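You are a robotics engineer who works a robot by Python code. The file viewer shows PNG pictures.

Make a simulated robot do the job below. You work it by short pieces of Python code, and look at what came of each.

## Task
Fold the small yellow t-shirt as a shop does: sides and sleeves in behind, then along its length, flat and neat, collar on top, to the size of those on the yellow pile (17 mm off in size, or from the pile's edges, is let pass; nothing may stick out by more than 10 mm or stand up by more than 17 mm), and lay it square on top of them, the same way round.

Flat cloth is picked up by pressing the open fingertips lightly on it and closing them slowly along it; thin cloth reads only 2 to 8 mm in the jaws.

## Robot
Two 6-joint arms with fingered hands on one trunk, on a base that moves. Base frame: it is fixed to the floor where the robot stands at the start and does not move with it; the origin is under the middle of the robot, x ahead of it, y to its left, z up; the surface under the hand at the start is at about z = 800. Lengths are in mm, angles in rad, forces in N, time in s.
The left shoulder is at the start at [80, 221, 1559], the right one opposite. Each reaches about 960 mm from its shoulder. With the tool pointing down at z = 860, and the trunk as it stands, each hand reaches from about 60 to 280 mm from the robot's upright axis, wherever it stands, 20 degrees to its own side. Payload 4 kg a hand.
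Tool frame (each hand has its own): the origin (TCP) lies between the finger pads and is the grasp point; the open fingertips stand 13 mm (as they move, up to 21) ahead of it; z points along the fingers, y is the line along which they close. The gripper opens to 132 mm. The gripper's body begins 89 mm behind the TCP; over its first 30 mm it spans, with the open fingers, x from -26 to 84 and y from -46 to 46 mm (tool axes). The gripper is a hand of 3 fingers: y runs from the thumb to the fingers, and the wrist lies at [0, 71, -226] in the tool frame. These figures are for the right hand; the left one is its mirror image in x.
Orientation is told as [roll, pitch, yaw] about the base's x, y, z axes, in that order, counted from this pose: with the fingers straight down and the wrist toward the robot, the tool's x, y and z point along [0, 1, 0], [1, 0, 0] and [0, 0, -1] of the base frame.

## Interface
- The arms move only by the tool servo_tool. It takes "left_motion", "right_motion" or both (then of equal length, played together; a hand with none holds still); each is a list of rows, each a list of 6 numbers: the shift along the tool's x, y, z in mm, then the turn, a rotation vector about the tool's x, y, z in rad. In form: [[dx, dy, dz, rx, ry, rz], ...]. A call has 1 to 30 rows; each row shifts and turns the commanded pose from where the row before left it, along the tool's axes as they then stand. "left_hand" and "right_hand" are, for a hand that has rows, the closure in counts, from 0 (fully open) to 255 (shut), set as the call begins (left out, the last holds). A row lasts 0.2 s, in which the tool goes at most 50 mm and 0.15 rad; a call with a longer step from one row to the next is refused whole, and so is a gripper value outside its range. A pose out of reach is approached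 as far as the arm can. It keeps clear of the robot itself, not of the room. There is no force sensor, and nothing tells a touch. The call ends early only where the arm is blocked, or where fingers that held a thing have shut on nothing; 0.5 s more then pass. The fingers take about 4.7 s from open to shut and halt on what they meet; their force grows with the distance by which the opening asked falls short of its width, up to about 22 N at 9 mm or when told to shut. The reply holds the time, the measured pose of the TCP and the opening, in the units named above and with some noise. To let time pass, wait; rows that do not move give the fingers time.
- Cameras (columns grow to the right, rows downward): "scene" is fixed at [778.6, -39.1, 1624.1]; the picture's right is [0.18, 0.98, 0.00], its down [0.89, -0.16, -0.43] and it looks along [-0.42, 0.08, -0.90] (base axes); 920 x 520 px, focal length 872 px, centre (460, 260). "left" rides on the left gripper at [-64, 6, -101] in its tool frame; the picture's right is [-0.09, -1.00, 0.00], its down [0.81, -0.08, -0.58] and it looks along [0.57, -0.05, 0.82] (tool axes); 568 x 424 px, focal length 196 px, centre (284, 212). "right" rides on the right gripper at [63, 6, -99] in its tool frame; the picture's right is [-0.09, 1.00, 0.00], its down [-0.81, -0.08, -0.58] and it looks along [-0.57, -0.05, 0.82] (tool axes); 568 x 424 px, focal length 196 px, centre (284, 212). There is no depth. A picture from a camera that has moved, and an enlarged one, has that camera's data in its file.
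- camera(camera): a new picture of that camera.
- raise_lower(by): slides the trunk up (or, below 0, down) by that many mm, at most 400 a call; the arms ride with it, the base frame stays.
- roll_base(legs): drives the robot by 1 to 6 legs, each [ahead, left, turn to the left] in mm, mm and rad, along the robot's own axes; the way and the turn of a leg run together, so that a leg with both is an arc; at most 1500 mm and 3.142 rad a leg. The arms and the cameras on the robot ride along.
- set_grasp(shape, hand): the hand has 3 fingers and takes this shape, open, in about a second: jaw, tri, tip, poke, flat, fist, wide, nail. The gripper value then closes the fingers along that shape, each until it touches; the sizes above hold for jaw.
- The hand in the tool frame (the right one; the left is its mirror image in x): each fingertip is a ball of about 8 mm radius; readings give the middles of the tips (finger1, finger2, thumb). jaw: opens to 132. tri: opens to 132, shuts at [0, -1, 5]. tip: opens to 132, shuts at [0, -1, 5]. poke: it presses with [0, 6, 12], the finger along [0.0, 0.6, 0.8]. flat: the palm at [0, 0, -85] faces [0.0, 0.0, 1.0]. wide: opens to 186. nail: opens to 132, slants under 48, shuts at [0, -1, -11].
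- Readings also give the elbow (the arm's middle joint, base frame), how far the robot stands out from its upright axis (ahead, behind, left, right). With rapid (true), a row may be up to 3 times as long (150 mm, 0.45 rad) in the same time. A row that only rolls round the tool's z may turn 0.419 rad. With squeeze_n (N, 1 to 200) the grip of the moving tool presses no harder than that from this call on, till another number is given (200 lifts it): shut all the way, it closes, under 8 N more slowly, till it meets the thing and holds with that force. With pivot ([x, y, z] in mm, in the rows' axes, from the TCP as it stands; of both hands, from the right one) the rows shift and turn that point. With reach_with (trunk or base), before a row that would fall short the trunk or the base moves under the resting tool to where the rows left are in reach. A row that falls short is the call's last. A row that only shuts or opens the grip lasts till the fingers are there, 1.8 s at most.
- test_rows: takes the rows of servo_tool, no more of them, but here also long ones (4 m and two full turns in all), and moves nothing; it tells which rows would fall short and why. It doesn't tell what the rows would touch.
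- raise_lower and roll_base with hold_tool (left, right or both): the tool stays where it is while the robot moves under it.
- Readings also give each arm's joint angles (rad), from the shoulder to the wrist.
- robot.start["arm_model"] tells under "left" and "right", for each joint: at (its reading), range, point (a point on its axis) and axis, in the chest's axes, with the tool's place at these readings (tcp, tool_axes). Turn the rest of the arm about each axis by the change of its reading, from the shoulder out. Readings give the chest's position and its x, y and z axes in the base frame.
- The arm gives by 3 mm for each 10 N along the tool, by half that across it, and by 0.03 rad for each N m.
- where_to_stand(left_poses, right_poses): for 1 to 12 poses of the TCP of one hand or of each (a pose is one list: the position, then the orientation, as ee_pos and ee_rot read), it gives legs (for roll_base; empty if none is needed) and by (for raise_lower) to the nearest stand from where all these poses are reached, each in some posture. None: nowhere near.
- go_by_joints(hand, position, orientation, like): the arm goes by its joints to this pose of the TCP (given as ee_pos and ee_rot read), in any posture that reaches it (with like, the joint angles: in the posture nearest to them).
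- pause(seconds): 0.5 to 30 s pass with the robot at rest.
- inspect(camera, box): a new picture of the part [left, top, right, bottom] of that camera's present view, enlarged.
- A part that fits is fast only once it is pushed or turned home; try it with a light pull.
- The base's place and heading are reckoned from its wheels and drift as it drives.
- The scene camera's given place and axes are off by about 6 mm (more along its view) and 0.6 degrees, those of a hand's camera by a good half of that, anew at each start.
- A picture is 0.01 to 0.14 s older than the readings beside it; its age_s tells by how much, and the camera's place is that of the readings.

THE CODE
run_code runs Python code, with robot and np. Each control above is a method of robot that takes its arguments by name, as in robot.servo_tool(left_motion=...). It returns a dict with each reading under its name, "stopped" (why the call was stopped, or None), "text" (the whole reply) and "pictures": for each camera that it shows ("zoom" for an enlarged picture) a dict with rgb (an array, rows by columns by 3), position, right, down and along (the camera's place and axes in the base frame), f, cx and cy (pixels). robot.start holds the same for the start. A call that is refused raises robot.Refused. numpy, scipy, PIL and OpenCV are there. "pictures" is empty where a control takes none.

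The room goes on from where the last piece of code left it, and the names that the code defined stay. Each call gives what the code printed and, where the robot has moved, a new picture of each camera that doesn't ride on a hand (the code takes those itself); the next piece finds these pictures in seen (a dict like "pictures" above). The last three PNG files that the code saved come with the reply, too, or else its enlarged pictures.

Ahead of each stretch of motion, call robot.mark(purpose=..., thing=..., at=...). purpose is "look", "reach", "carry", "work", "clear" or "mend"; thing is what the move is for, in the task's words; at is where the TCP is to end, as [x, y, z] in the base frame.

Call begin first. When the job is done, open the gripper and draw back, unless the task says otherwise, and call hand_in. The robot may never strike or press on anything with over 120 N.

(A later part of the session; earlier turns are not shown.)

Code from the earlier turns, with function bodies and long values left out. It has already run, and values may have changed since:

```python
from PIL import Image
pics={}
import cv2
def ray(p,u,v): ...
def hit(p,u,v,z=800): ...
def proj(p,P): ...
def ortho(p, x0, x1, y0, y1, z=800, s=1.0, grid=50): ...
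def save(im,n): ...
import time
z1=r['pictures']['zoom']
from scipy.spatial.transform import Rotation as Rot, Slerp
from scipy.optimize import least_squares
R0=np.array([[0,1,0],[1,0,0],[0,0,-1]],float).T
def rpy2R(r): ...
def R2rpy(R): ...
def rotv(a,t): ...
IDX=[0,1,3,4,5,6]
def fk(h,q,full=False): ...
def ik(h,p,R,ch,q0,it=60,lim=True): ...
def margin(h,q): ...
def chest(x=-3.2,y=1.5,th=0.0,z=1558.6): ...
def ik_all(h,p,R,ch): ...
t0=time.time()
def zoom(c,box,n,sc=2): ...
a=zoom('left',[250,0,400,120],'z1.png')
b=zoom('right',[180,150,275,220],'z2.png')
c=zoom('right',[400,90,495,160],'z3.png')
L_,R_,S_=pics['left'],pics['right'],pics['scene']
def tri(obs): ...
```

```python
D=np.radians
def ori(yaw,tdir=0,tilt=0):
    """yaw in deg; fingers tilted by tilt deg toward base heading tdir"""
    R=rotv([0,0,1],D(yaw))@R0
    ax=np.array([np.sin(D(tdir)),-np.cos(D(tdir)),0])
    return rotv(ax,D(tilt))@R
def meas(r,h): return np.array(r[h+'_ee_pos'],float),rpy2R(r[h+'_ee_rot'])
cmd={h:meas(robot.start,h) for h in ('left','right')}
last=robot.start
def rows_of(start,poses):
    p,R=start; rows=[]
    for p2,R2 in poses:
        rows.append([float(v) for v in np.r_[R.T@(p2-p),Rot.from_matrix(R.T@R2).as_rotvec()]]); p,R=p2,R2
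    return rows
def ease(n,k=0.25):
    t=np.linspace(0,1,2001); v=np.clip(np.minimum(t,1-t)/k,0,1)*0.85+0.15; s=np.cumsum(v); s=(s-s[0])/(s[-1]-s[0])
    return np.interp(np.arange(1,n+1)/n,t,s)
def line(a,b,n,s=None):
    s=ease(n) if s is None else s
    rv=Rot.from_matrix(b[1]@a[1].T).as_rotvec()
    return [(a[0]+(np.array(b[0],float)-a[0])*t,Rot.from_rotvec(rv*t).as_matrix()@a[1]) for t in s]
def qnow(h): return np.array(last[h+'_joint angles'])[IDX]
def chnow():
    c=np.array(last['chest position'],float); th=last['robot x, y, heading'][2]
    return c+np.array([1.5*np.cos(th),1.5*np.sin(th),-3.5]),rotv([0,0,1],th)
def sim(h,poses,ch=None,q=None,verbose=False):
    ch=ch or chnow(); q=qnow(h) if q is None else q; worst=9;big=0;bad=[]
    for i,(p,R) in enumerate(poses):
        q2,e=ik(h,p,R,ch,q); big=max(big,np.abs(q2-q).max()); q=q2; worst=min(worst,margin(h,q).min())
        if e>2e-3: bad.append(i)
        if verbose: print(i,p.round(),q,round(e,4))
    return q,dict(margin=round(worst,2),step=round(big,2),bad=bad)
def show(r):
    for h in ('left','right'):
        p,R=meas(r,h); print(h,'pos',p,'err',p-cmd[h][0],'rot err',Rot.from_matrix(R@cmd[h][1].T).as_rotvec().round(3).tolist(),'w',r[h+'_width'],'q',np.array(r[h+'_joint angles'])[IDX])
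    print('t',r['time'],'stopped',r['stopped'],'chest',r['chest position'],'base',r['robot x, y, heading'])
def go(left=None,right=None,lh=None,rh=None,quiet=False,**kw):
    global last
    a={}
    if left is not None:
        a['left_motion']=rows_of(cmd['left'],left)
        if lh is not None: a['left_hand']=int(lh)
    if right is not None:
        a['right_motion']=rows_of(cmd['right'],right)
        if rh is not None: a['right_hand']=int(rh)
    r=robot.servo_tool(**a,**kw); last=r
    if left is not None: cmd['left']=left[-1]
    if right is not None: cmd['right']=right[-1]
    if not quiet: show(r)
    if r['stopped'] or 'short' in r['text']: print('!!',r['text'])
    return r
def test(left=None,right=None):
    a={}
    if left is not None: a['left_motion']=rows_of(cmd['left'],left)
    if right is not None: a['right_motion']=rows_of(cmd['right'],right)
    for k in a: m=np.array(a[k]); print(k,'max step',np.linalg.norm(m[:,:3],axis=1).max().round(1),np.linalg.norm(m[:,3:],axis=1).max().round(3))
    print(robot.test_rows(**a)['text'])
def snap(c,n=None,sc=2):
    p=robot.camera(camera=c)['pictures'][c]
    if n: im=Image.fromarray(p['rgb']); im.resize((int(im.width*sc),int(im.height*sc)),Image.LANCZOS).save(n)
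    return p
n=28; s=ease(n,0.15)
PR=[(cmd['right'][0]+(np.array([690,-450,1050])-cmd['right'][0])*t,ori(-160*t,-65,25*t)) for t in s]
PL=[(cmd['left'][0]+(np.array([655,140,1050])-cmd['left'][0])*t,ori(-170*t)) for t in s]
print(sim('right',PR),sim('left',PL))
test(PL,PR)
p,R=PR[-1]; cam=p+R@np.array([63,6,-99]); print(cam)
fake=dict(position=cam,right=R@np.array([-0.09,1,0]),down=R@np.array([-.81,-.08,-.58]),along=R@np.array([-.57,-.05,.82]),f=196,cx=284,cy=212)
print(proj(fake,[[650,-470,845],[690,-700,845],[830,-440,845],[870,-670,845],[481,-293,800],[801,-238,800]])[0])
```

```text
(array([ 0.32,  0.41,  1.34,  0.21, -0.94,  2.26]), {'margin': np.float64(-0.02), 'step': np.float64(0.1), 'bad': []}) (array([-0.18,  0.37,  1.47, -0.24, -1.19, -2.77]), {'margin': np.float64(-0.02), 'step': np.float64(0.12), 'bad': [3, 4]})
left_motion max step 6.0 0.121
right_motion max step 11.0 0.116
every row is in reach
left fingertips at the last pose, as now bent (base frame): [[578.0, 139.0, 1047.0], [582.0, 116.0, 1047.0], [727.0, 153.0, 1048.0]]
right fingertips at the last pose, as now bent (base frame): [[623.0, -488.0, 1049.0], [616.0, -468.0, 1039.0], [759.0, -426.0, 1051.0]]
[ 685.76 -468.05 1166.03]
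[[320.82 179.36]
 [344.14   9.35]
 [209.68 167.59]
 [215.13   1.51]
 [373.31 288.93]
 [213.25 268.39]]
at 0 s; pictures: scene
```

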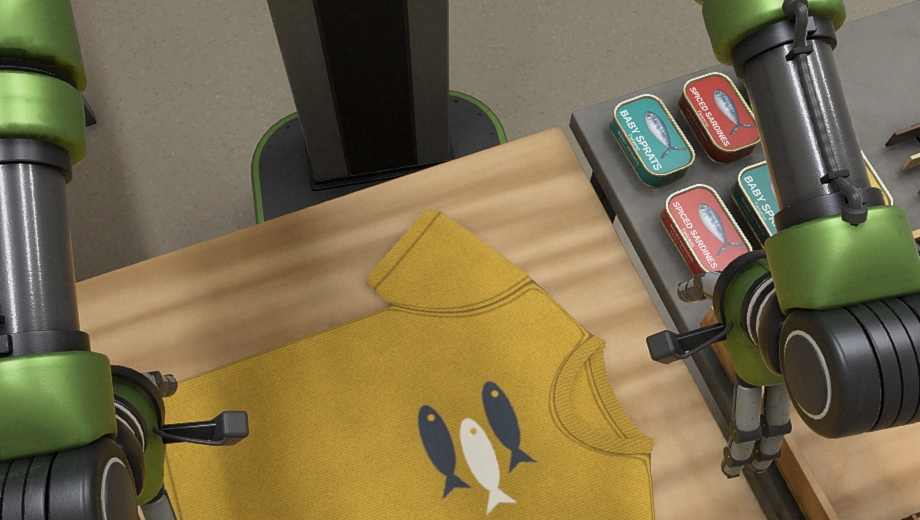

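```python
n=26; s=ease(n,0.15)
PR=[(cmd['right'][0]+(np.array([705,-485,1050])-cmd['right'][0])*t,ori(-160*t,-68,32*t)) for t in s]
PL=[(cmd['left'][0]+(np.array([655,140,1050])-cmd['left'][0])*np.array([t,t,t*t]),ori(-170*t)) for t in s]
print(sim('right',PR),sim('left',PL))
robot.mark(purpose='look',thing='yellow pile',at=[705,-485,1050])
r=go(PL,PR,lh=160,rh=160)
print(r['left_fingertips'],r['right_fingertips'])
R1=snap('right','r1.png'); L1=snap('left','l1.png')
```

```text
(array([ 0.34,  0.45,  1.24,  0.14, -0.83,  2.2 ]), {'margin': np.float64(-0.01), 'step': np.float64(0.11), 'bad': []}) (array([-0.18,  0.37,  1.47, -0.24, -1.19, -2.77]), {'margin': np.float64(-0.0), 'step': np.float64(0.14), 'bad': []})
left pos [ 652.5  140.6 1051.8] err [-2.5  0.6  1.8] rot err [0.003, 0.001, -0.002] w 48.9 q [-0.18  0.36  1.49 -0.25 -1.19 -2.77]
right pos [ 703.  -485.  1051.4] err [-2.   0.   1.4] rot err [-0.0, 0.001, 0.003] w 47.7 q [ 0.34  0.44  1.26  0.14 -0.83  2.2 ]
t 6.5 stopped None chest [4.7, -1.1, 1558.6] base [-3.2, 1.5, 0.001]
[[-12.3, 31.3, 4.4], [12.0, 31.4, 4.8], [-0.6, -33.3, 3.6]] [[11.5, 32.1, 5.2], [-12.2, 32.2, 5.2], [0.1, -34.4, 4.0]]
at 7 s; pictures: scene, r1.png, l1.png
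```

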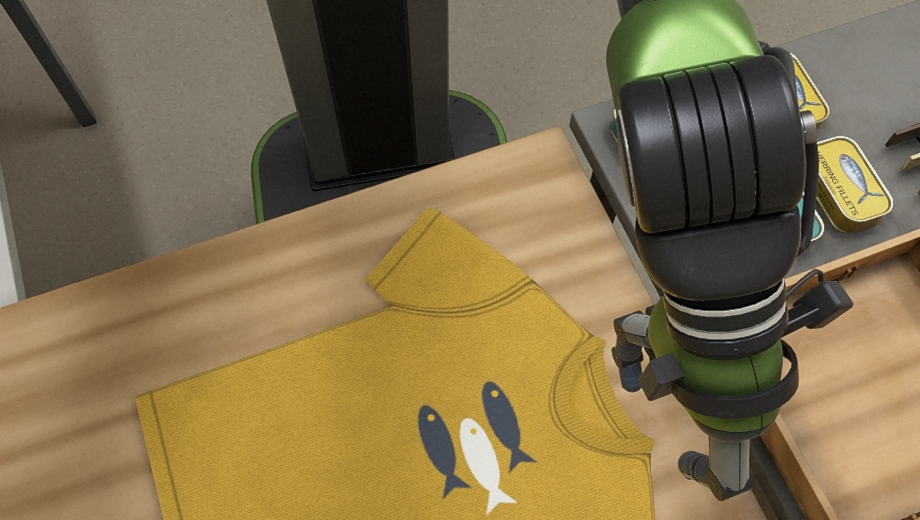

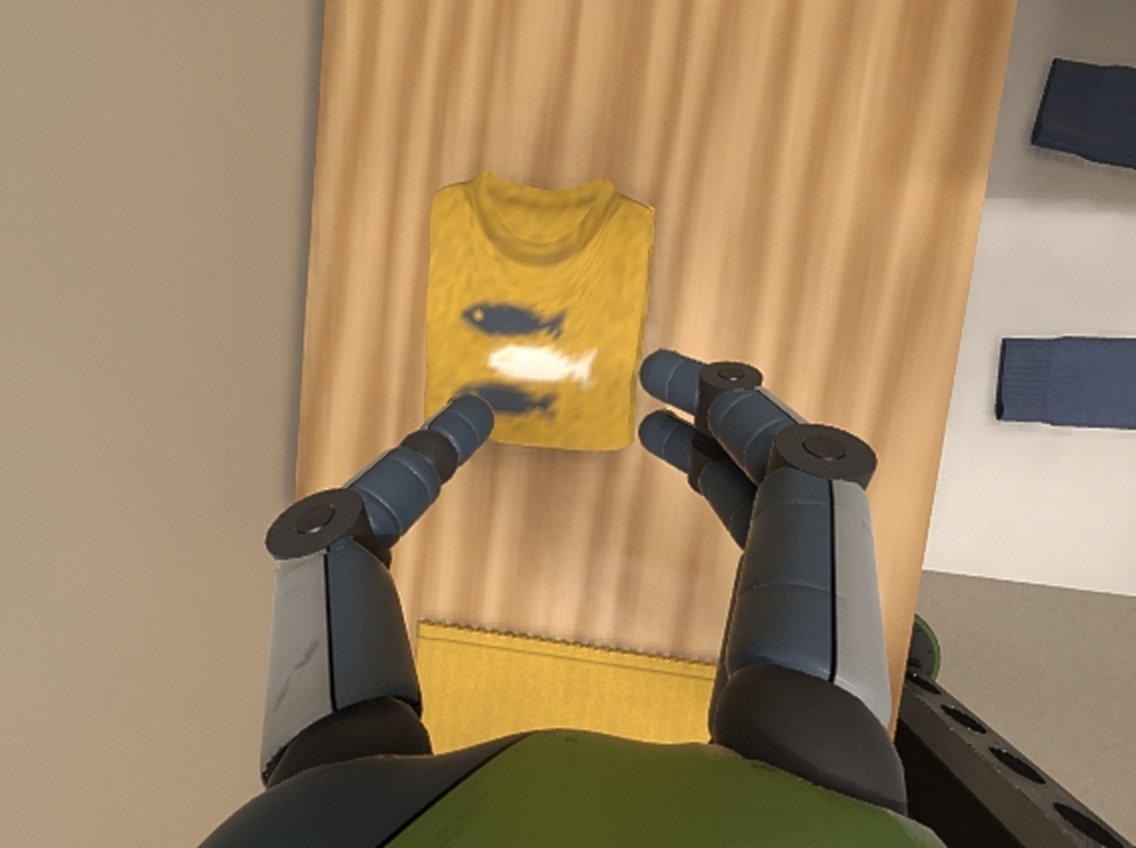

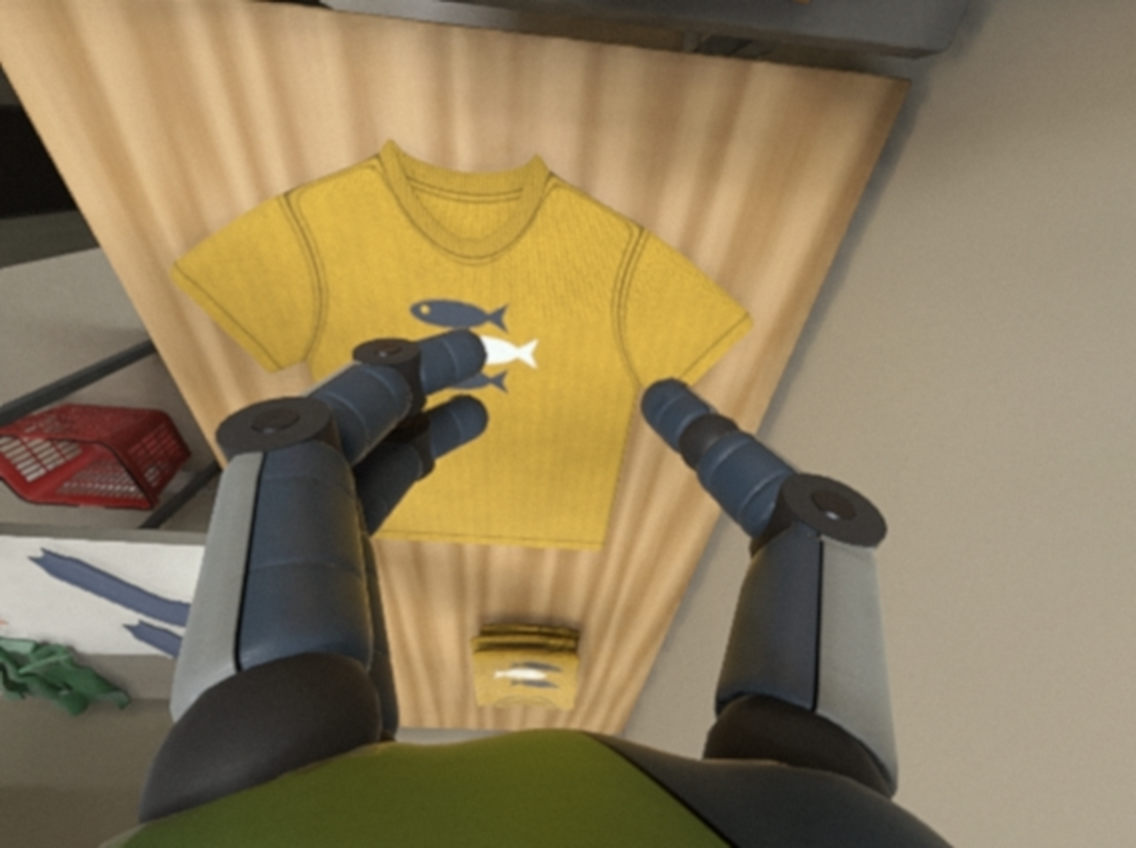

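```python
Zp=zoom('right',[170,75,385,235],'z1.png')
Zh=zoom('right',[200,285,370,385],'z2.png')
Zl=zoom('left',[215,295,310,365],'z3.png')
Zs=zoom('left',[75,60,385,290],'z0.png')
Zc=zoom('left',[175,60,290,145],'z0.png')
S1=seen['scene']
save(np.array(Image.open('z1.png')),'z1.png');save(np.array(Image.open('z2.png')),'z2.png');save(np.array(Image.open('z3.png')),'z3.png')
```

```text
at 7 s; pictures: z1.png, z2.png, z3.png
```

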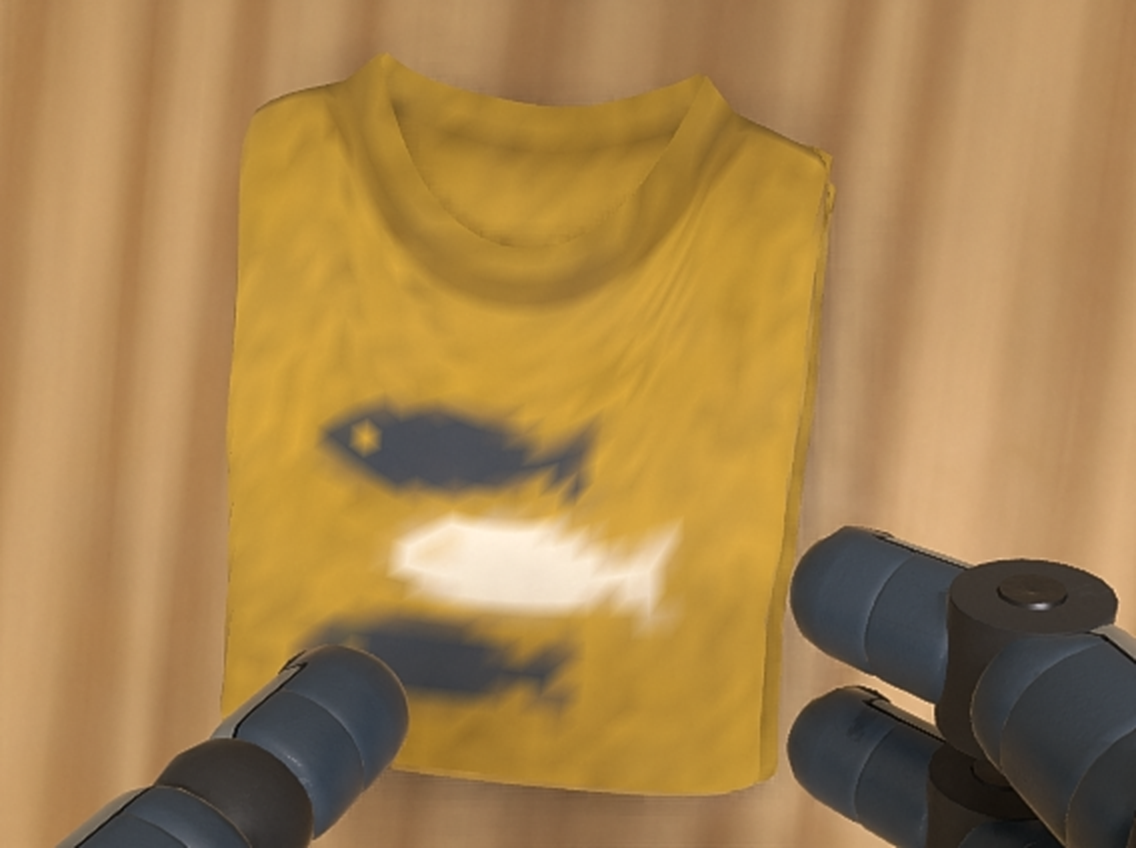

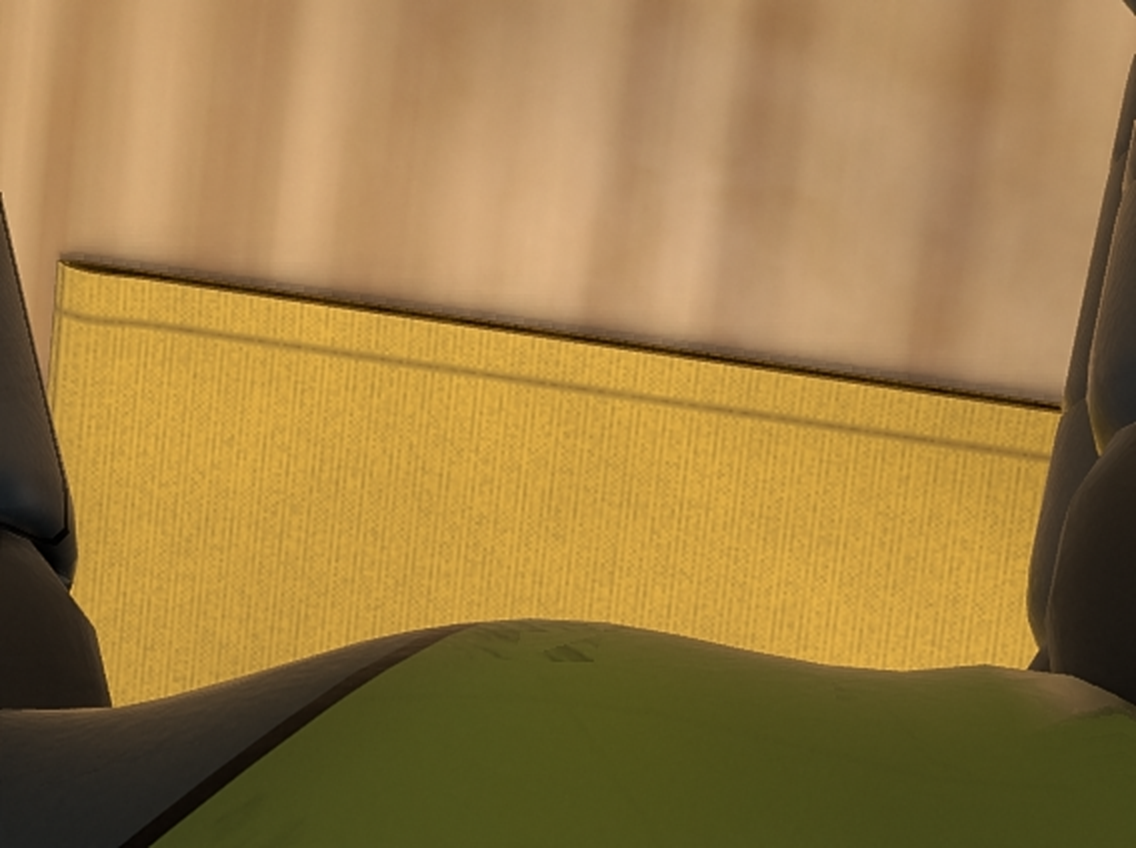

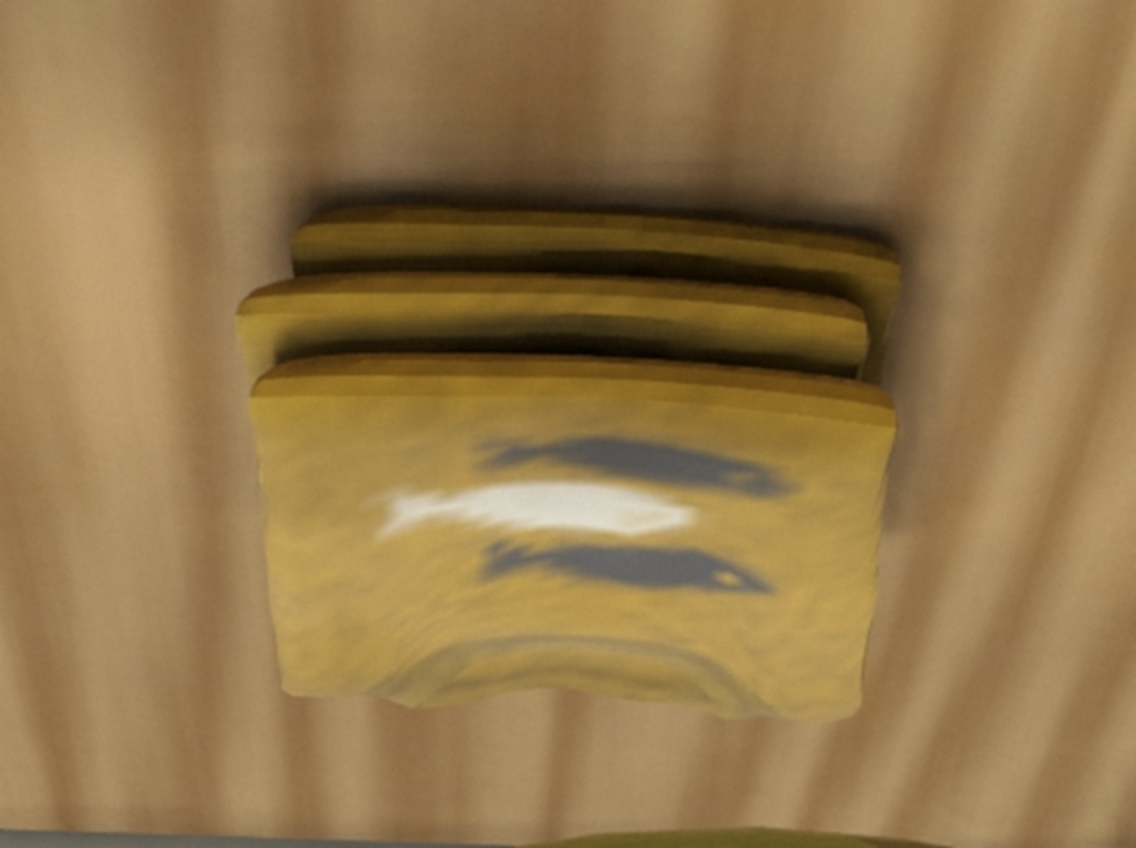

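```python
def up(z,n,sc=2):
    im=Image.fromarray(z['rgb']); im.resize((int(im.width*sc),int(im.height*sc)),Image.LANCZOS).save(n)
up(Zs,'z1.png'); up(S1,'z2.png')
Zh2=zoom('right',[190,290,284,360],'z3.png')
```

```text
at 7 s; pictures: z1.png, z2.png, z3.png
```

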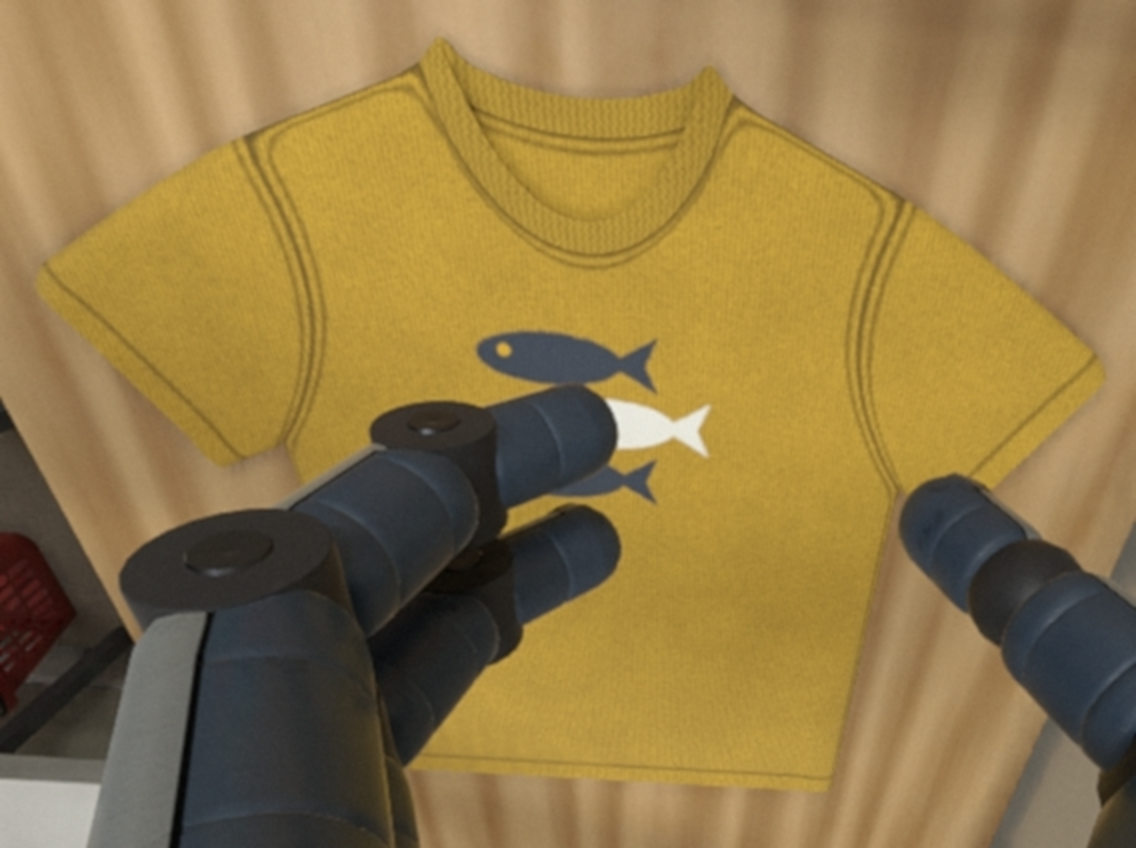

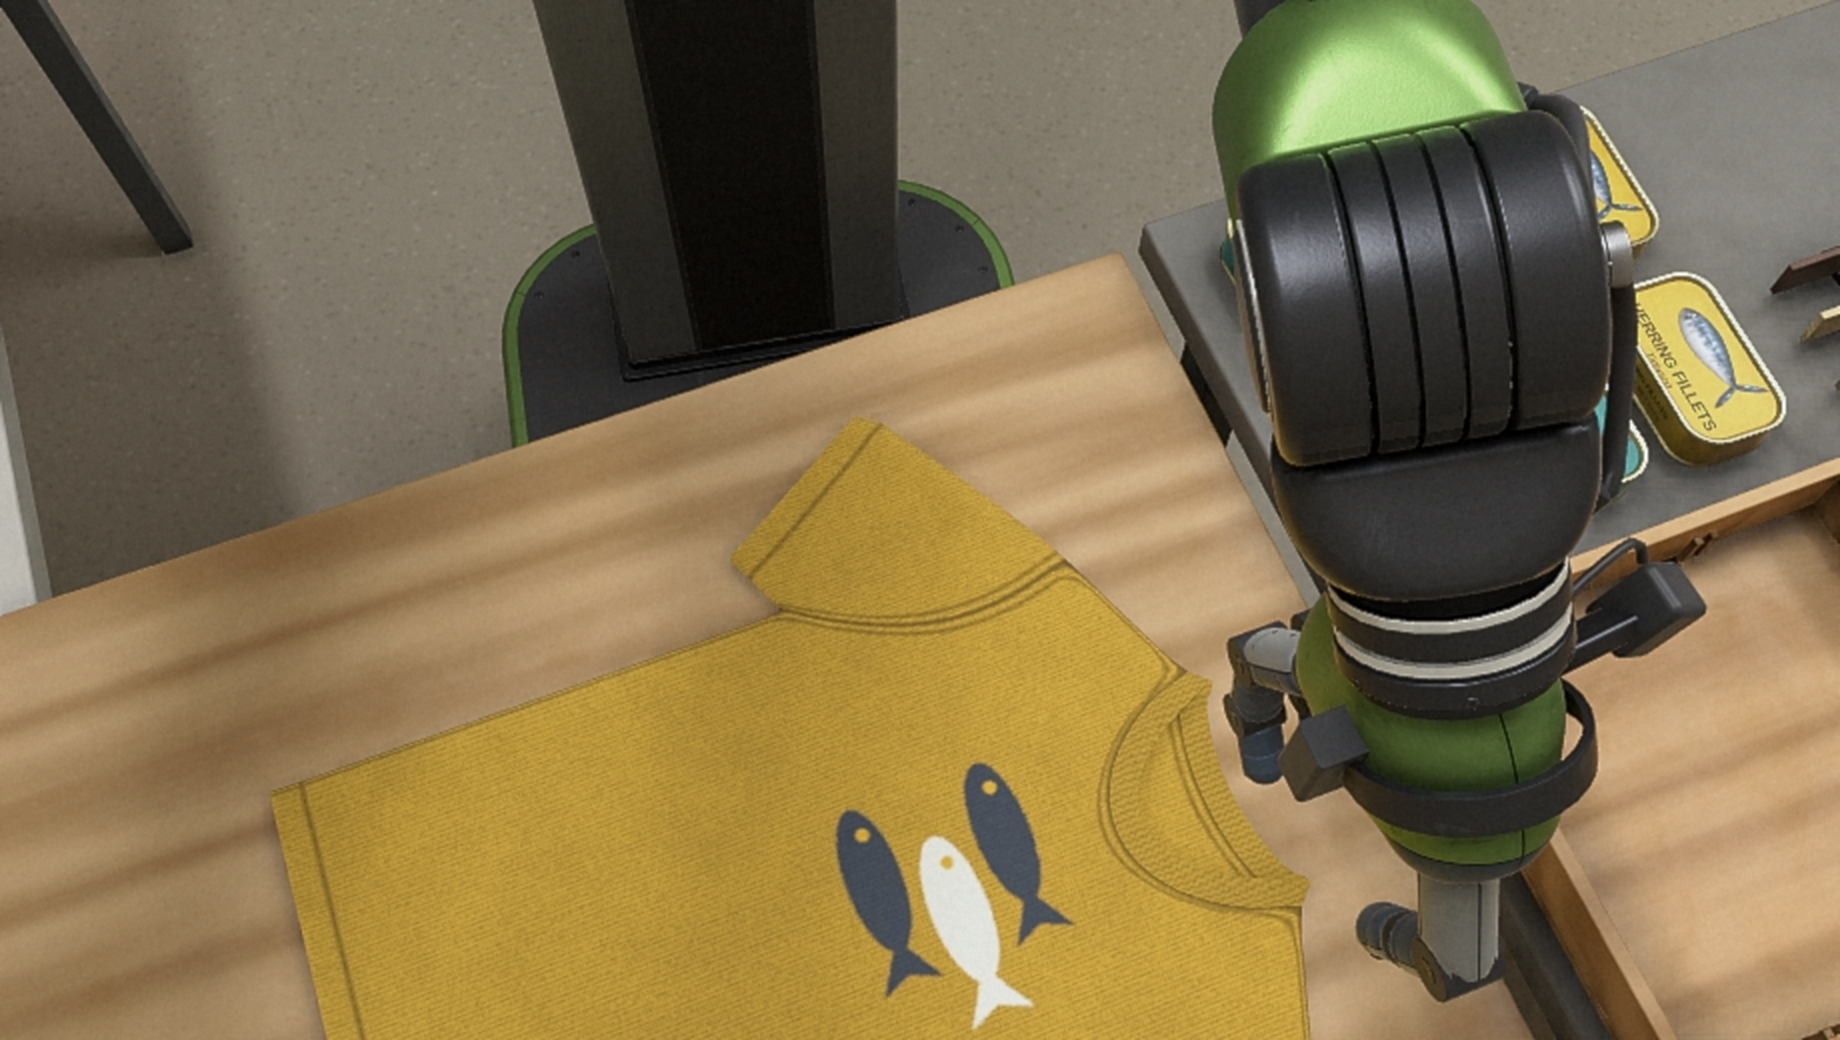

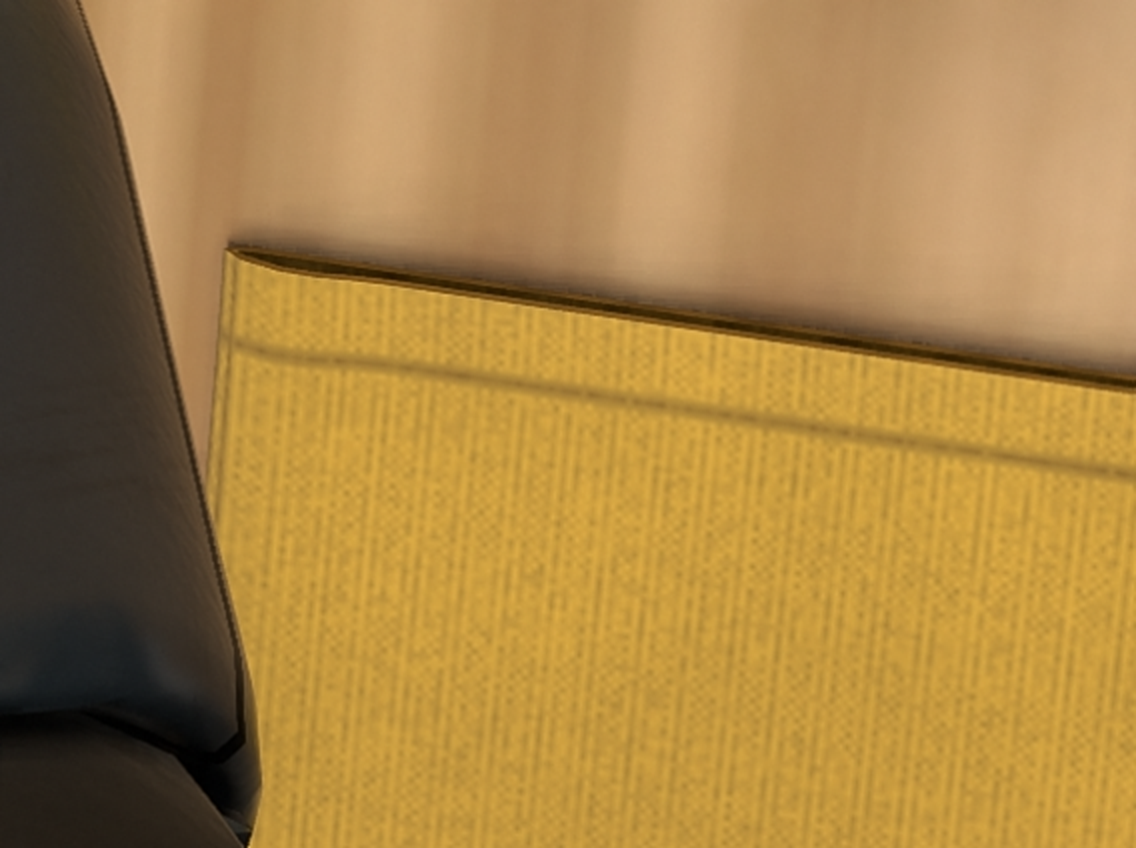

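```python
def o(p,cam,u,v,sc=2): return (p,cam,u/sc,v/sc)
LM={
'collarN':[o(a,'left',882,744),o(S1,'scene',1212,680),o(Zs,'left',440,37)],
'collarF':[o(a,'left',193,810),o(S1,'scene',1309,885),o(Zs,'left',710,66)],
'neckN':[o(a,'left',955,669),o(S1,'scene',1187,671),o(Zs,'left',419,63)],
'neckF':[o(a,'left',127,750),o(S1,'scene',1302,907),o(Zs,'left',733,95)],
'shN':[o(L_,'left',945,93),o(S1,'scene',1062,556),o(Zs,'left',247,136)],
'shF':[o(L_,'left',360,154),o(Zs,'left',905,200)],
'slN':[o(S1,'scene',881,424),o(Zs,'left',44,263)],
'pitN':[o(S1,'scene',779,611),o(Zs,'left',284,444)],
'hemN':[o(b,'right',305,597),o(S1,'scene',271,793)],
'hemF':[o(c,'right',669,574),o(Zh2,'right',227,247),o(Zs,'left',827,792)],
'eye1':[o(S1,'scene',989,787),o(Zs,'left',504,350)],
'wt1':[o(S1,'scene',1033,1004),o(Zs,'left',710,404)],
'wt2':[o(S1,'scene',972,1029),o(Zs,'left',709,458)],
'tabFL':[o(L_,'left',190,361),o(L1,'left',908,79)],
'Peye':[o(Zp,'right',365,438),o(Zl,'left',727,578)],
'Pnose':[o(Zp,'right',390,555),o(Zl,'left',696,514),],
'Ptail':[o(Zp,'right',682,522),o(Zl,'left',377,539),o(z1,'right',265,278,1)],
}
HANDPOSE={}
def hand_axes(p,cam):
    # tool rotation from camera axes (nominal mount)
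    return np.array([p['right'],p['down'],p['along']]).T
def corr(p,cam,x):
    Rc=hand_axes(p,cam); U,_,Vt=np.linalg.svd(Rc); Rc=U@Vt
    k={'left':0,'right':6,'scene':12}[cam]
    Rn=Rc@Rot.from_rotvec(x[k+3:k+6]).as_matrix()
    q=dict(p); q['position']=np.array(p['position'])+Rc@x[k:k+3]; q['right'],q['down'],q['along']=Rn.T
    return q
names=list(LM)
flat=[n for n in names if not n.startswith('P') and not n.startswith('tab')]
hts={'collarN':4,'collarF':4,'neckN':4,'neckF':4,'shN':4,'shF':4,'slN':4,'pitN':4,'hemN':3,'hemF':3,'eye1':6,'wt1':6,'wt2':6,'tabFL':0}
# fingertip balls in the hand pictures (centre of the ball)
def tipw(r,h,i):
    p,R=meas(r,h); return p+R@np.array(r[h+'_fingertips'][i])
def resid(x):
    res=[]
    for i,n in enumerate(names):
        P=x[19+3*i:22+3*i]
        for p,cam,u,v in LM[n]:
            q=corr(p,cam,x); uv,zz=proj(q,P)
            sig=np.hypot(0.8*p['f']/zz,0.7)*(3 if n.startswith('P') else 1)
            res+=list((uv-[u,v])/sig)
        if n in hts: res.append((P[2]-x[18]-hts[n])/1.5)
    for k,(sp,sr) in {0:(2.5,0.005),6:(2.5,0.005),12:(6,0.009)}.items():
        res+=list(x[k:k+3]/sp)+list(x[k+3:k+6]/sr)
    res.append((x[18]-800)/10)
    return np.array(res)
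x0=np.r_[np.zeros(18),800,np.concatenate([hit(LM[n][0][0],LM[n][0][2],LM[n][0][3],840 if n[0]=='P' else 803) for n in names])]
sol=least_squares(resid,x0,x_scale='jac'); XC=sol.x
cov=np.linalg.inv(sol.jac.T@sol.jac); sd=np.sqrt(np.diag(cov))
print('cost',sol.cost,len(sol.fun)-len(x0)); print(XC[:18].reshape(3,6)*[1,1,1,57,57,57]); print('table',XC[18],sd[18])
for i,n in enumerate(names): print(n,XC[19+3*i:22+3*i],sd[19+3*i:22+3*i])
```

```text
cost 14.00947987275419 45
[[ 0.92  0.84  0.24  0.14  0.06 -0.11]
 [-0.01 -3.12 -2.2   0.22  0.12 -0.07]
 [ 7.24 -0.54  0.48  0.1   0.51  0.04]]
table 794.1459058151503 2.4282170164315615
collarN [508.57 175.79 798.28] [0.99 0.56 2.8 ]
collarF [615.72 195.24 797.85] [0.59 0.57 2.79]
neckN [500.93 164.85 798.23] [1.03 0.55 2.79]
neckF [626.43 188.03 798.35] [0.58 0.56 2.78]
shN [427.93 117.51 797.68] [1.39 0.68 2.68]
shF [710.75 169.47 798.54] [1.   0.68 2.8 ]
slN [332.09  38.67 798.11] [1.81 1.05 2.73]
pitN [429.79 -31.69 797.37] [1.37 1.21 2.73]
hemN [ 479.93 -290.86  797.36] [1.55 1.8  2.89]
hemF [ 805.7  -234.8   797.37] [1.22 1.25 2.38]
eye1 [542.08  54.18 800.12] [0.97 0.95 2.76]
wt1 [647.23  53.2  799.98] [0.81 0.98 2.75]
wt2 [653.29  23.04 800.26] [0.83 1.07 2.74]
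tabFL [854.53 303.52 794.43] [1.91 1.21 2.77]
Peye [ 807.31 -535.15  853.98] [2.49 3.17 4.11]
Pnose [ 790.69 -503.07  851.99] [2.36 2.97 3.98]
Ptail [ 705.77 -536.72  853.05] [1.78 3.08 3.39]
at 7 s; pictures: none, as the robot has not moved
```

```python
PT={n:XC[19+3*i:22+3*i] for i,n in enumerate(names)}
ZT=795.0
hemC=(PT['hemN']+PT['hemF'])/2; colC=(PT['collarN']+PT['collarF'])/2
eu=(colC-hemC)[:2]; print('length',np.linalg.norm(eu),'width',np.linalg.norm(PT['hemN']-PT['hemF'])); eu/=np.linalg.norm(eu); ew=np.array([eu[1],-eu[0]])
TH=np.degrees(np.arctan2(ew[1],ew[0])); print('theta',TH)
O=hemC[:2].copy()
def B(w,u,z): return np.r_[O+w*ew+u*eu,z]
def T(P): P=np.asarray(P,float); return np.array([(P[:2]-O)@ew,(P[:2]-O)@eu,P[2]])
def C(p,cam): return corr(p,cam,XC)
for n in names: print(n,T(PT[n]))
def orthoT(p,w0,w1,u0,u1,z,s=2.0,grid=50):
    ws=np.arange(w1,w0,-1/s); us=np.arange(u1,u0,-1/s)
    W,U=np.meshgrid(ws,us,indexing='ij')
    P=np.stack([O[0]+W*ew[0]+U*eu[0],O[1]+W*ew[1]+U*eu[1],np.full_like(W,z)],-1)
    uv,zz=proj(p,P); uv[zz<=1]=-100
    im=cv2.remap(p['rgb'],(uv[...,0]-0.5).astype(np.float32),(uv[...,1]-0.5).astype(np.float32),cv2.INTER_CUBIC)
    ov=im.copy(); gw=range(int(np.ceil(w0/grid)*grid),int(w1),grid); gu=range(int(np.ceil(u0/grid)*grid),int(u1),grid)
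    for x in gw: r=int(round((w1-x)*s)); cv2.line(ov,(0,r),(im.shape[1],r),(0,255,255),1)
    for y in gu: c_=int(round((u1-y)*s)); cv2.line(ov,(c_,0),(c_,im.shape[0]),(0,255,255),1)
    im=cv2.addWeighted(im,0.7,ov,0.3,0)
    for x in gw: cv2.putText(im,str(x),(2,int((w1-x)*s)-2),0,0.45,(255,255,255),1)
    for y in gu: cv2.putText(im,str(y),(int((u1-y)*s)+2,12),0,0.45,(255,255,255),1)
    return im
save(orthoT(C(Zp,'right'),-60,220,-480,-160,850,s=3,grid=20),'o1.png')
save(orthoT(C(L1,'left'),-350,350,-60,560,799,s=1.5),'o2.png')
save(orthoT(C(S1,'scene'),-350,150,-160,560,799,s=1.5),'o3.png')
for nm,(u,v) in dict(collarFar=(386,53),collarNear=(706,74),shFar=(250,118),shNear=(826,156),sideFar=(222,715),sideFar2=(232,370),sideNear=(758,785),sideNear2=(797,430),fold1=(400,769),fold2=(680,796)).items(): print(nm,T(hit(C(Zp,'right'),u/2,v/2,848)))
for nm,(u,v) in dict(tipF=(1106,374),tipN=(37,281),underN=(226,466),pitF=(897,497)).items(): print(nm,T(hit(C(Zs,'left'),u/2,v/2,798)))
print('table',T(hit(C(S1,'scene'),1119/2,252/2,ZT)),T(hit(C(S1,'scene'),0,617/2,ZT)))
print('white table edge',[T(hit(C(S1,'scene'),u/2,v/2,z)) for u,v,z in [(0,360,760),(35,600,760)]],'leg foot',hit(C(S1,'scene'),178/2,250/2,0))
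```

```text
length 455.54291061645273 width 330.554117391515
theta 10.199626144439836
collarN [-54.46 455.46 798.28]
collarF [ 54.46 455.63 797.85]
neckN [-63.91 446.05 798.23]
neckF [ 63.71 446.63 798.35]
shN [-144.13  412.38  797.68]
shF [143.42 413.44 798.54]
slN [-252.42  351.76  798.11]
pitN [-168.72  265.21  797.37]
hemN [-165.27    1.26  797.36]
hemF [165.27  -1.26 797.37]
eye1 [-43.   329.84 800.12]
wt1 [ 60.31 310.26 799.98]
wt2 [ 60.93 279.49 800.26]
tabFL [308.66 519.91 794.43]
Peye [ 113.68 -297.15  853.98]
Pnose [ 103.   -262.63  851.99]
Ptail [  13.47 -280.71  853.05]
collarFar [ 117.94 -414.26  848.  ]
collarNear [  20.18 -414.25  848.  ]
shFar [ 158.82 -392.26  848.  ]
shNear [ -17.93 -392.92  848.  ]
sideFar [ 152.92 -207.4   848.  ]
sideFar2 [ 158.35 -315.53  848.  ]
sideNear [ -18.19 -203.24  848.  ]
sideNear2 [ -18.23 -311.97  848.  ]
fold1 [  94.06 -196.28  848.  ]
fold2 [   5.38 -197.25  848.  ]
tipF [260.7  343.57 798.  ]
tipN [-260.    343.16  798.  ]
underN [-203.89  249.96  798.  ]
pitF [168.3  263.14 798.  ]
table [-309.88  517.4   795.  ] [-307.48 -108.38  795.  ]
white table edge [array([-488.69,  -98.35,  760.  ]), array([-331.2 , -102.67,  760.  ])] leg foot [-457.62 -622.27    0.  ]
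at 7 s; pictures: o1.png, o2.png, o3.png
```

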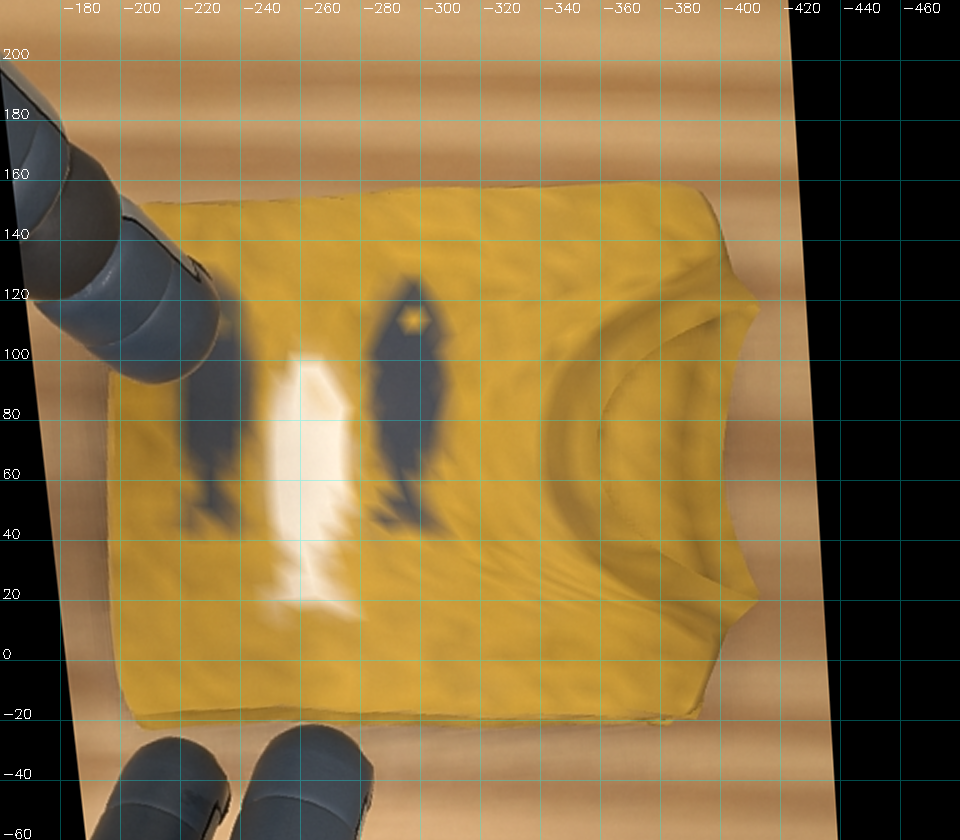

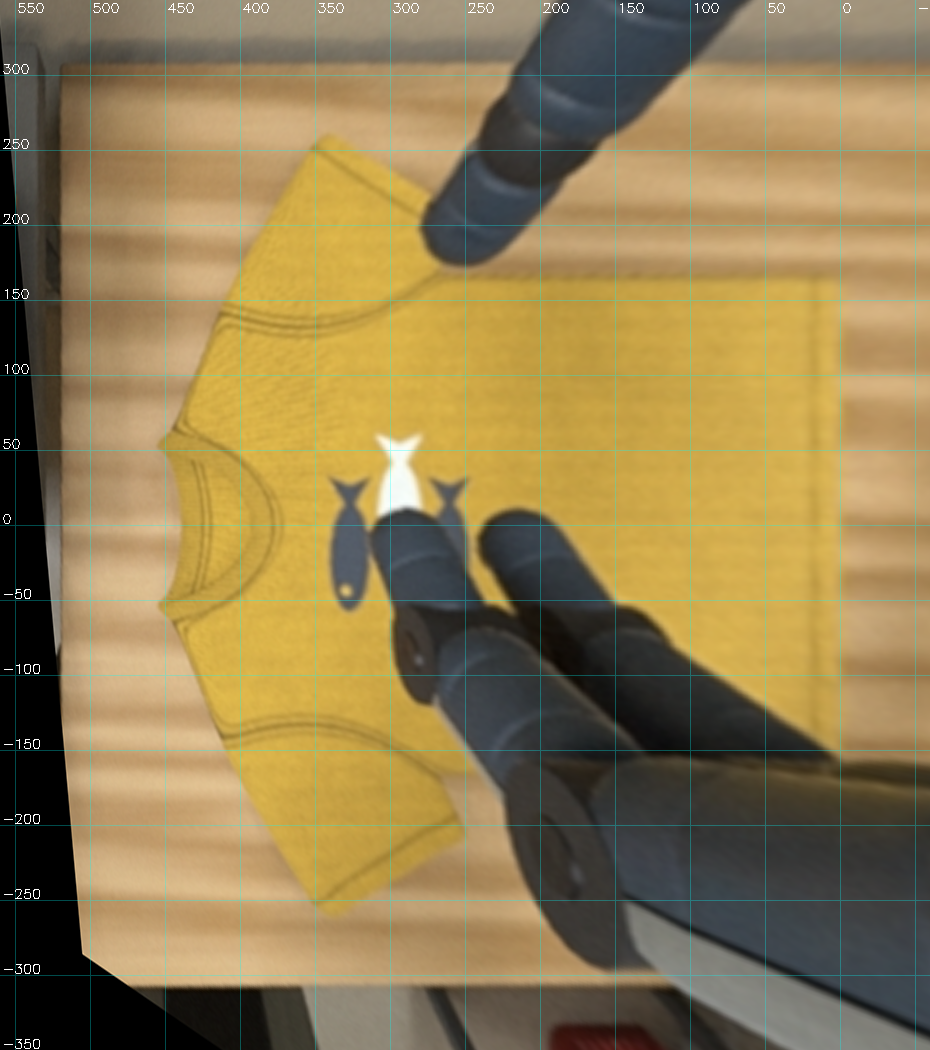

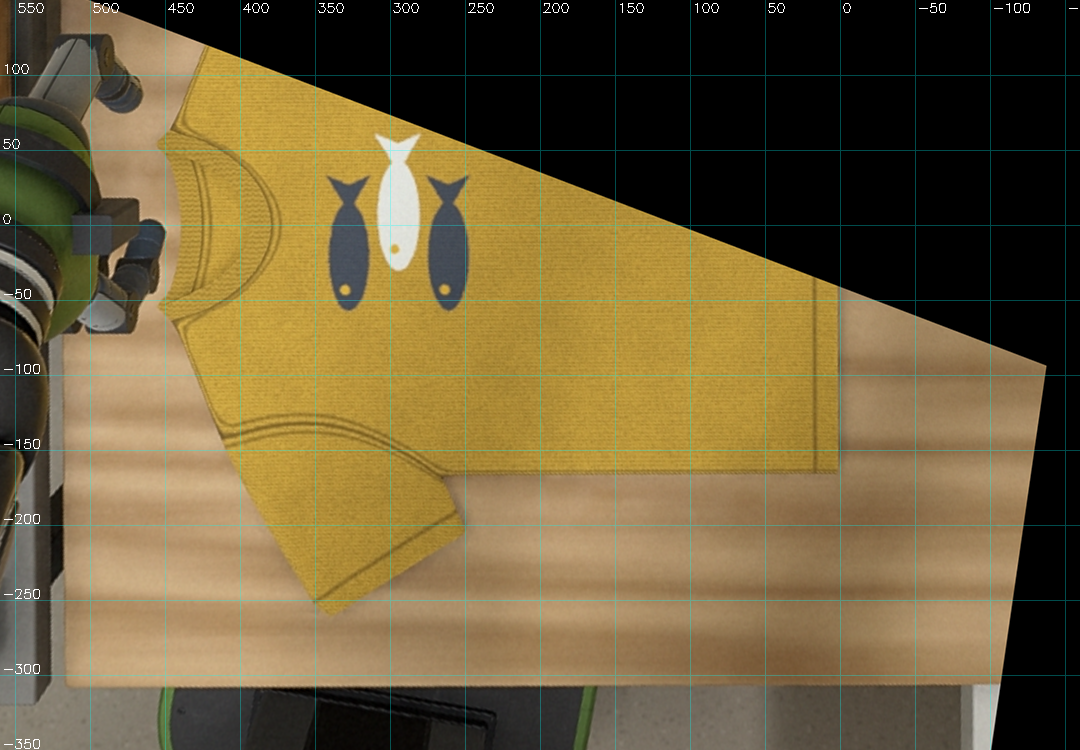

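```python
YW=TH-180
def pT(w,u,z,yaw=None,tdir=0,tilt=0): return (B(w,u,z),ori(YW if yaw is None else yaw,TH+tdir,tilt))
def path1(u,wr,tilt,dyaw=0):
    P=[pT(90,u,810,YW+dyaw)]
    for t in np.linspace(0,1,12)[1:]: P.append(pT(90+(wr+380-90)*t*t,u,810+365*t,YW+dyaw))
    for t in np.linspace(0,1,25)[1:]: P.append(pT(wr+380*(1-t),u,1175-360*t,YW+dyaw,0,tilt*t))
    return P
for zc in (1250,1300,1350,1400,1450):
  for wr,tilt in ((-220,40),(-220,25),(-150,40),(-150,25)):
    out=[]
    for h,u in (('left',405),('right',22)):
        ch=chest(z=zc); P=path1(u,wr,tilt)
        q0,_=ik(h,*P[0],ch,qnow(h))
        q,info=sim(h,P,ch,q0); out.append((q.round(2).tolist(),float(info['margin']),float(info['step']),len(info['bad'])))
    print(zc,wr,tilt,out)
```

```text
1250 -220 40 [([-1.12, -0.56, 2.34, -1.34, -1.35, -1.83], 0.02, 0.13, 0), ([0.58, -0.57, 2.34, 1.13, -0.84, 2.02], -0.02, 0.17, 0)]
1250 -220 25 [([-0.92, -0.48, 2.43, -0.97, -1.35, -2.13], 0.02, 0.11, 0), ([0.45, -0.44, 2.41, 0.66, -1.03, 2.46], -0.02, 0.15, 0)]
1250 -150 40 [([-0.79, -0.47, 2.28, -1.21, -1.05, -1.97], 0.04, 0.2, 0), ([0.69, 2.18, 0.01, 1.57, -1.5, -3.02], -0.02, 4.12, 25)]
1250 -150 25 [([-0.65, -0.36, 2.35, -0.81, -1.18, -2.33], 0.04, 0.2, 0), ([0.64, 2.18, 0.01, 1.55, -1.48, -3.02], -0.02, 4.26, 25)]
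1300 -220 40 [([-1.13, -0.56, 2.19, -1.37, -1.32, -1.68], 0.04, 0.13, 0), ([0.58, -0.57, 2.2, 1.26, -0.79, 1.83], -0.01, 0.17, 0)]
1300 -220 25 [([-0.92, -0.51, 2.3, -1.01, -1.26, -1.99], 0.04, 0.11, 0), ([0.45, -0.48, 2.28, 0.74, -0.91, 2.34], -0.0, 0.13, 0)]
1300 -150 40 [([-0.79, -0.47, 2.14, -1.29, -1.01, -1.81], 0.05, 0.17, 0), ([0.69, 2.18, 0.01, 1.57, -1.5, -3.02], -0.02, 4.3, 25)]
1300 -150 25 [([-0.65, -0.39, 2.23, -0.86, -1.07, -2.2], 0.06, 0.17, 0), ([0.64, 2.18, 0.01, 1.55, -1.49, -3.02], -0.02, 4.26, 25)]
1350 -220 40 [([-1.13, -0.54, 2.04, -1.41, -1.3, -1.54], 0.06, 0.13, 0), ([0.58, -0.56, 2.04, 1.4, -0.76, 1.64], 0.0, 0.18, 0)]
1350 -220 25 [([-0.92, -0.52, 2.16, -1.06, -1.18, -1.85], 0.06, 0.11, 0), ([0.45, -0.48, 2.14, 0.83, -0.8, 2.2], 0.0, 0.13, 0)]
1350 -150 40 [([-0.79, -0.46, 1.99, -1.38, -0.97, -1.64], 0.07, 0.15, 0), ([0.37, -0.41, 1.95, 1.27, -0.57, 1.81], 0.02, 0.36, 0)]
1350 -150 25 [([-0.65, -0.41, 2.09, -0.93, -0.98, -2.06], 0.07, 0.15, 0), ([0.29, -0.32, 2.03, 0.65, -0.74, 2.41], 0.02, 0.36, 0)]
1400 -220 40 [([-1.13, -0.51, 1.87, -1.45, -1.28, -1.4], 0.07, 0.13, 0), ([0.58, -0.52, 1.87, 1.54, -0.75, 1.44], 0.01, 0.19, 0)]
1400 -220 25 [([-0.92, -0.5, 2.01, -1.11, -1.12, -1.72], 0.07, 0.12, 0), ([0.45, -0.47, 1.99, 0.94, -0.71, 2.04], 0.01, 0.14, 0)]
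1400 -150 40 [([-0.79, -0.43, 1.82, -1.48, -0.95, -1.47], 0.08, 0.14, 0), ([0.37, -0.38, 1.79, 1.5, -0.54, 1.55], 0.03, 0.31, 0)]
1400 -150 25 [([-0.65, -0.4, 1.94, -1.02, -0.9, -1.91], 0.08, 0.14, 0), ([0.29, -0.31, 1.88, 0.77, -0.63, 2.26], 0.03, 0.31, 0)]
1450 -220 40 [([-1.13, -0.46, 1.68, -1.49, -1.26, -1.26], 0.09, 0.14, 0), ([0.58, -0.47, 1.69, 1.69, -0.75, 1.25], 0.02, 0.21, 0)]
1450 -220 25 [([-0.92, -0.47, 1.84, -1.18, -1.06, -1.58], 0.09, 0.13, 0), ([0.45, -0.44, 1.82, 1.09, -0.64, 1.85], 0.02, 0.21, 0)]
1450 -150 40 [([-0.79, -0.39, 1.64, -1.58, -0.95, -1.3], 0.1, 0.15, 0), ([0.37, -0.33, 1.6, 1.73, -0.55, 1.28], 0.04, 0.3, 0)]
1450 -150 25 [([-0.65, -0.37, 1.77, -1.13, -0.83, -1.75], 0.1, 0.13, 0), ([0.29, -0.29, 1.71, 0.93, -0.53, 2.07], 0.04, 0.3, 0)]
at 7 s; pictures: none, as the robot has not moved
```

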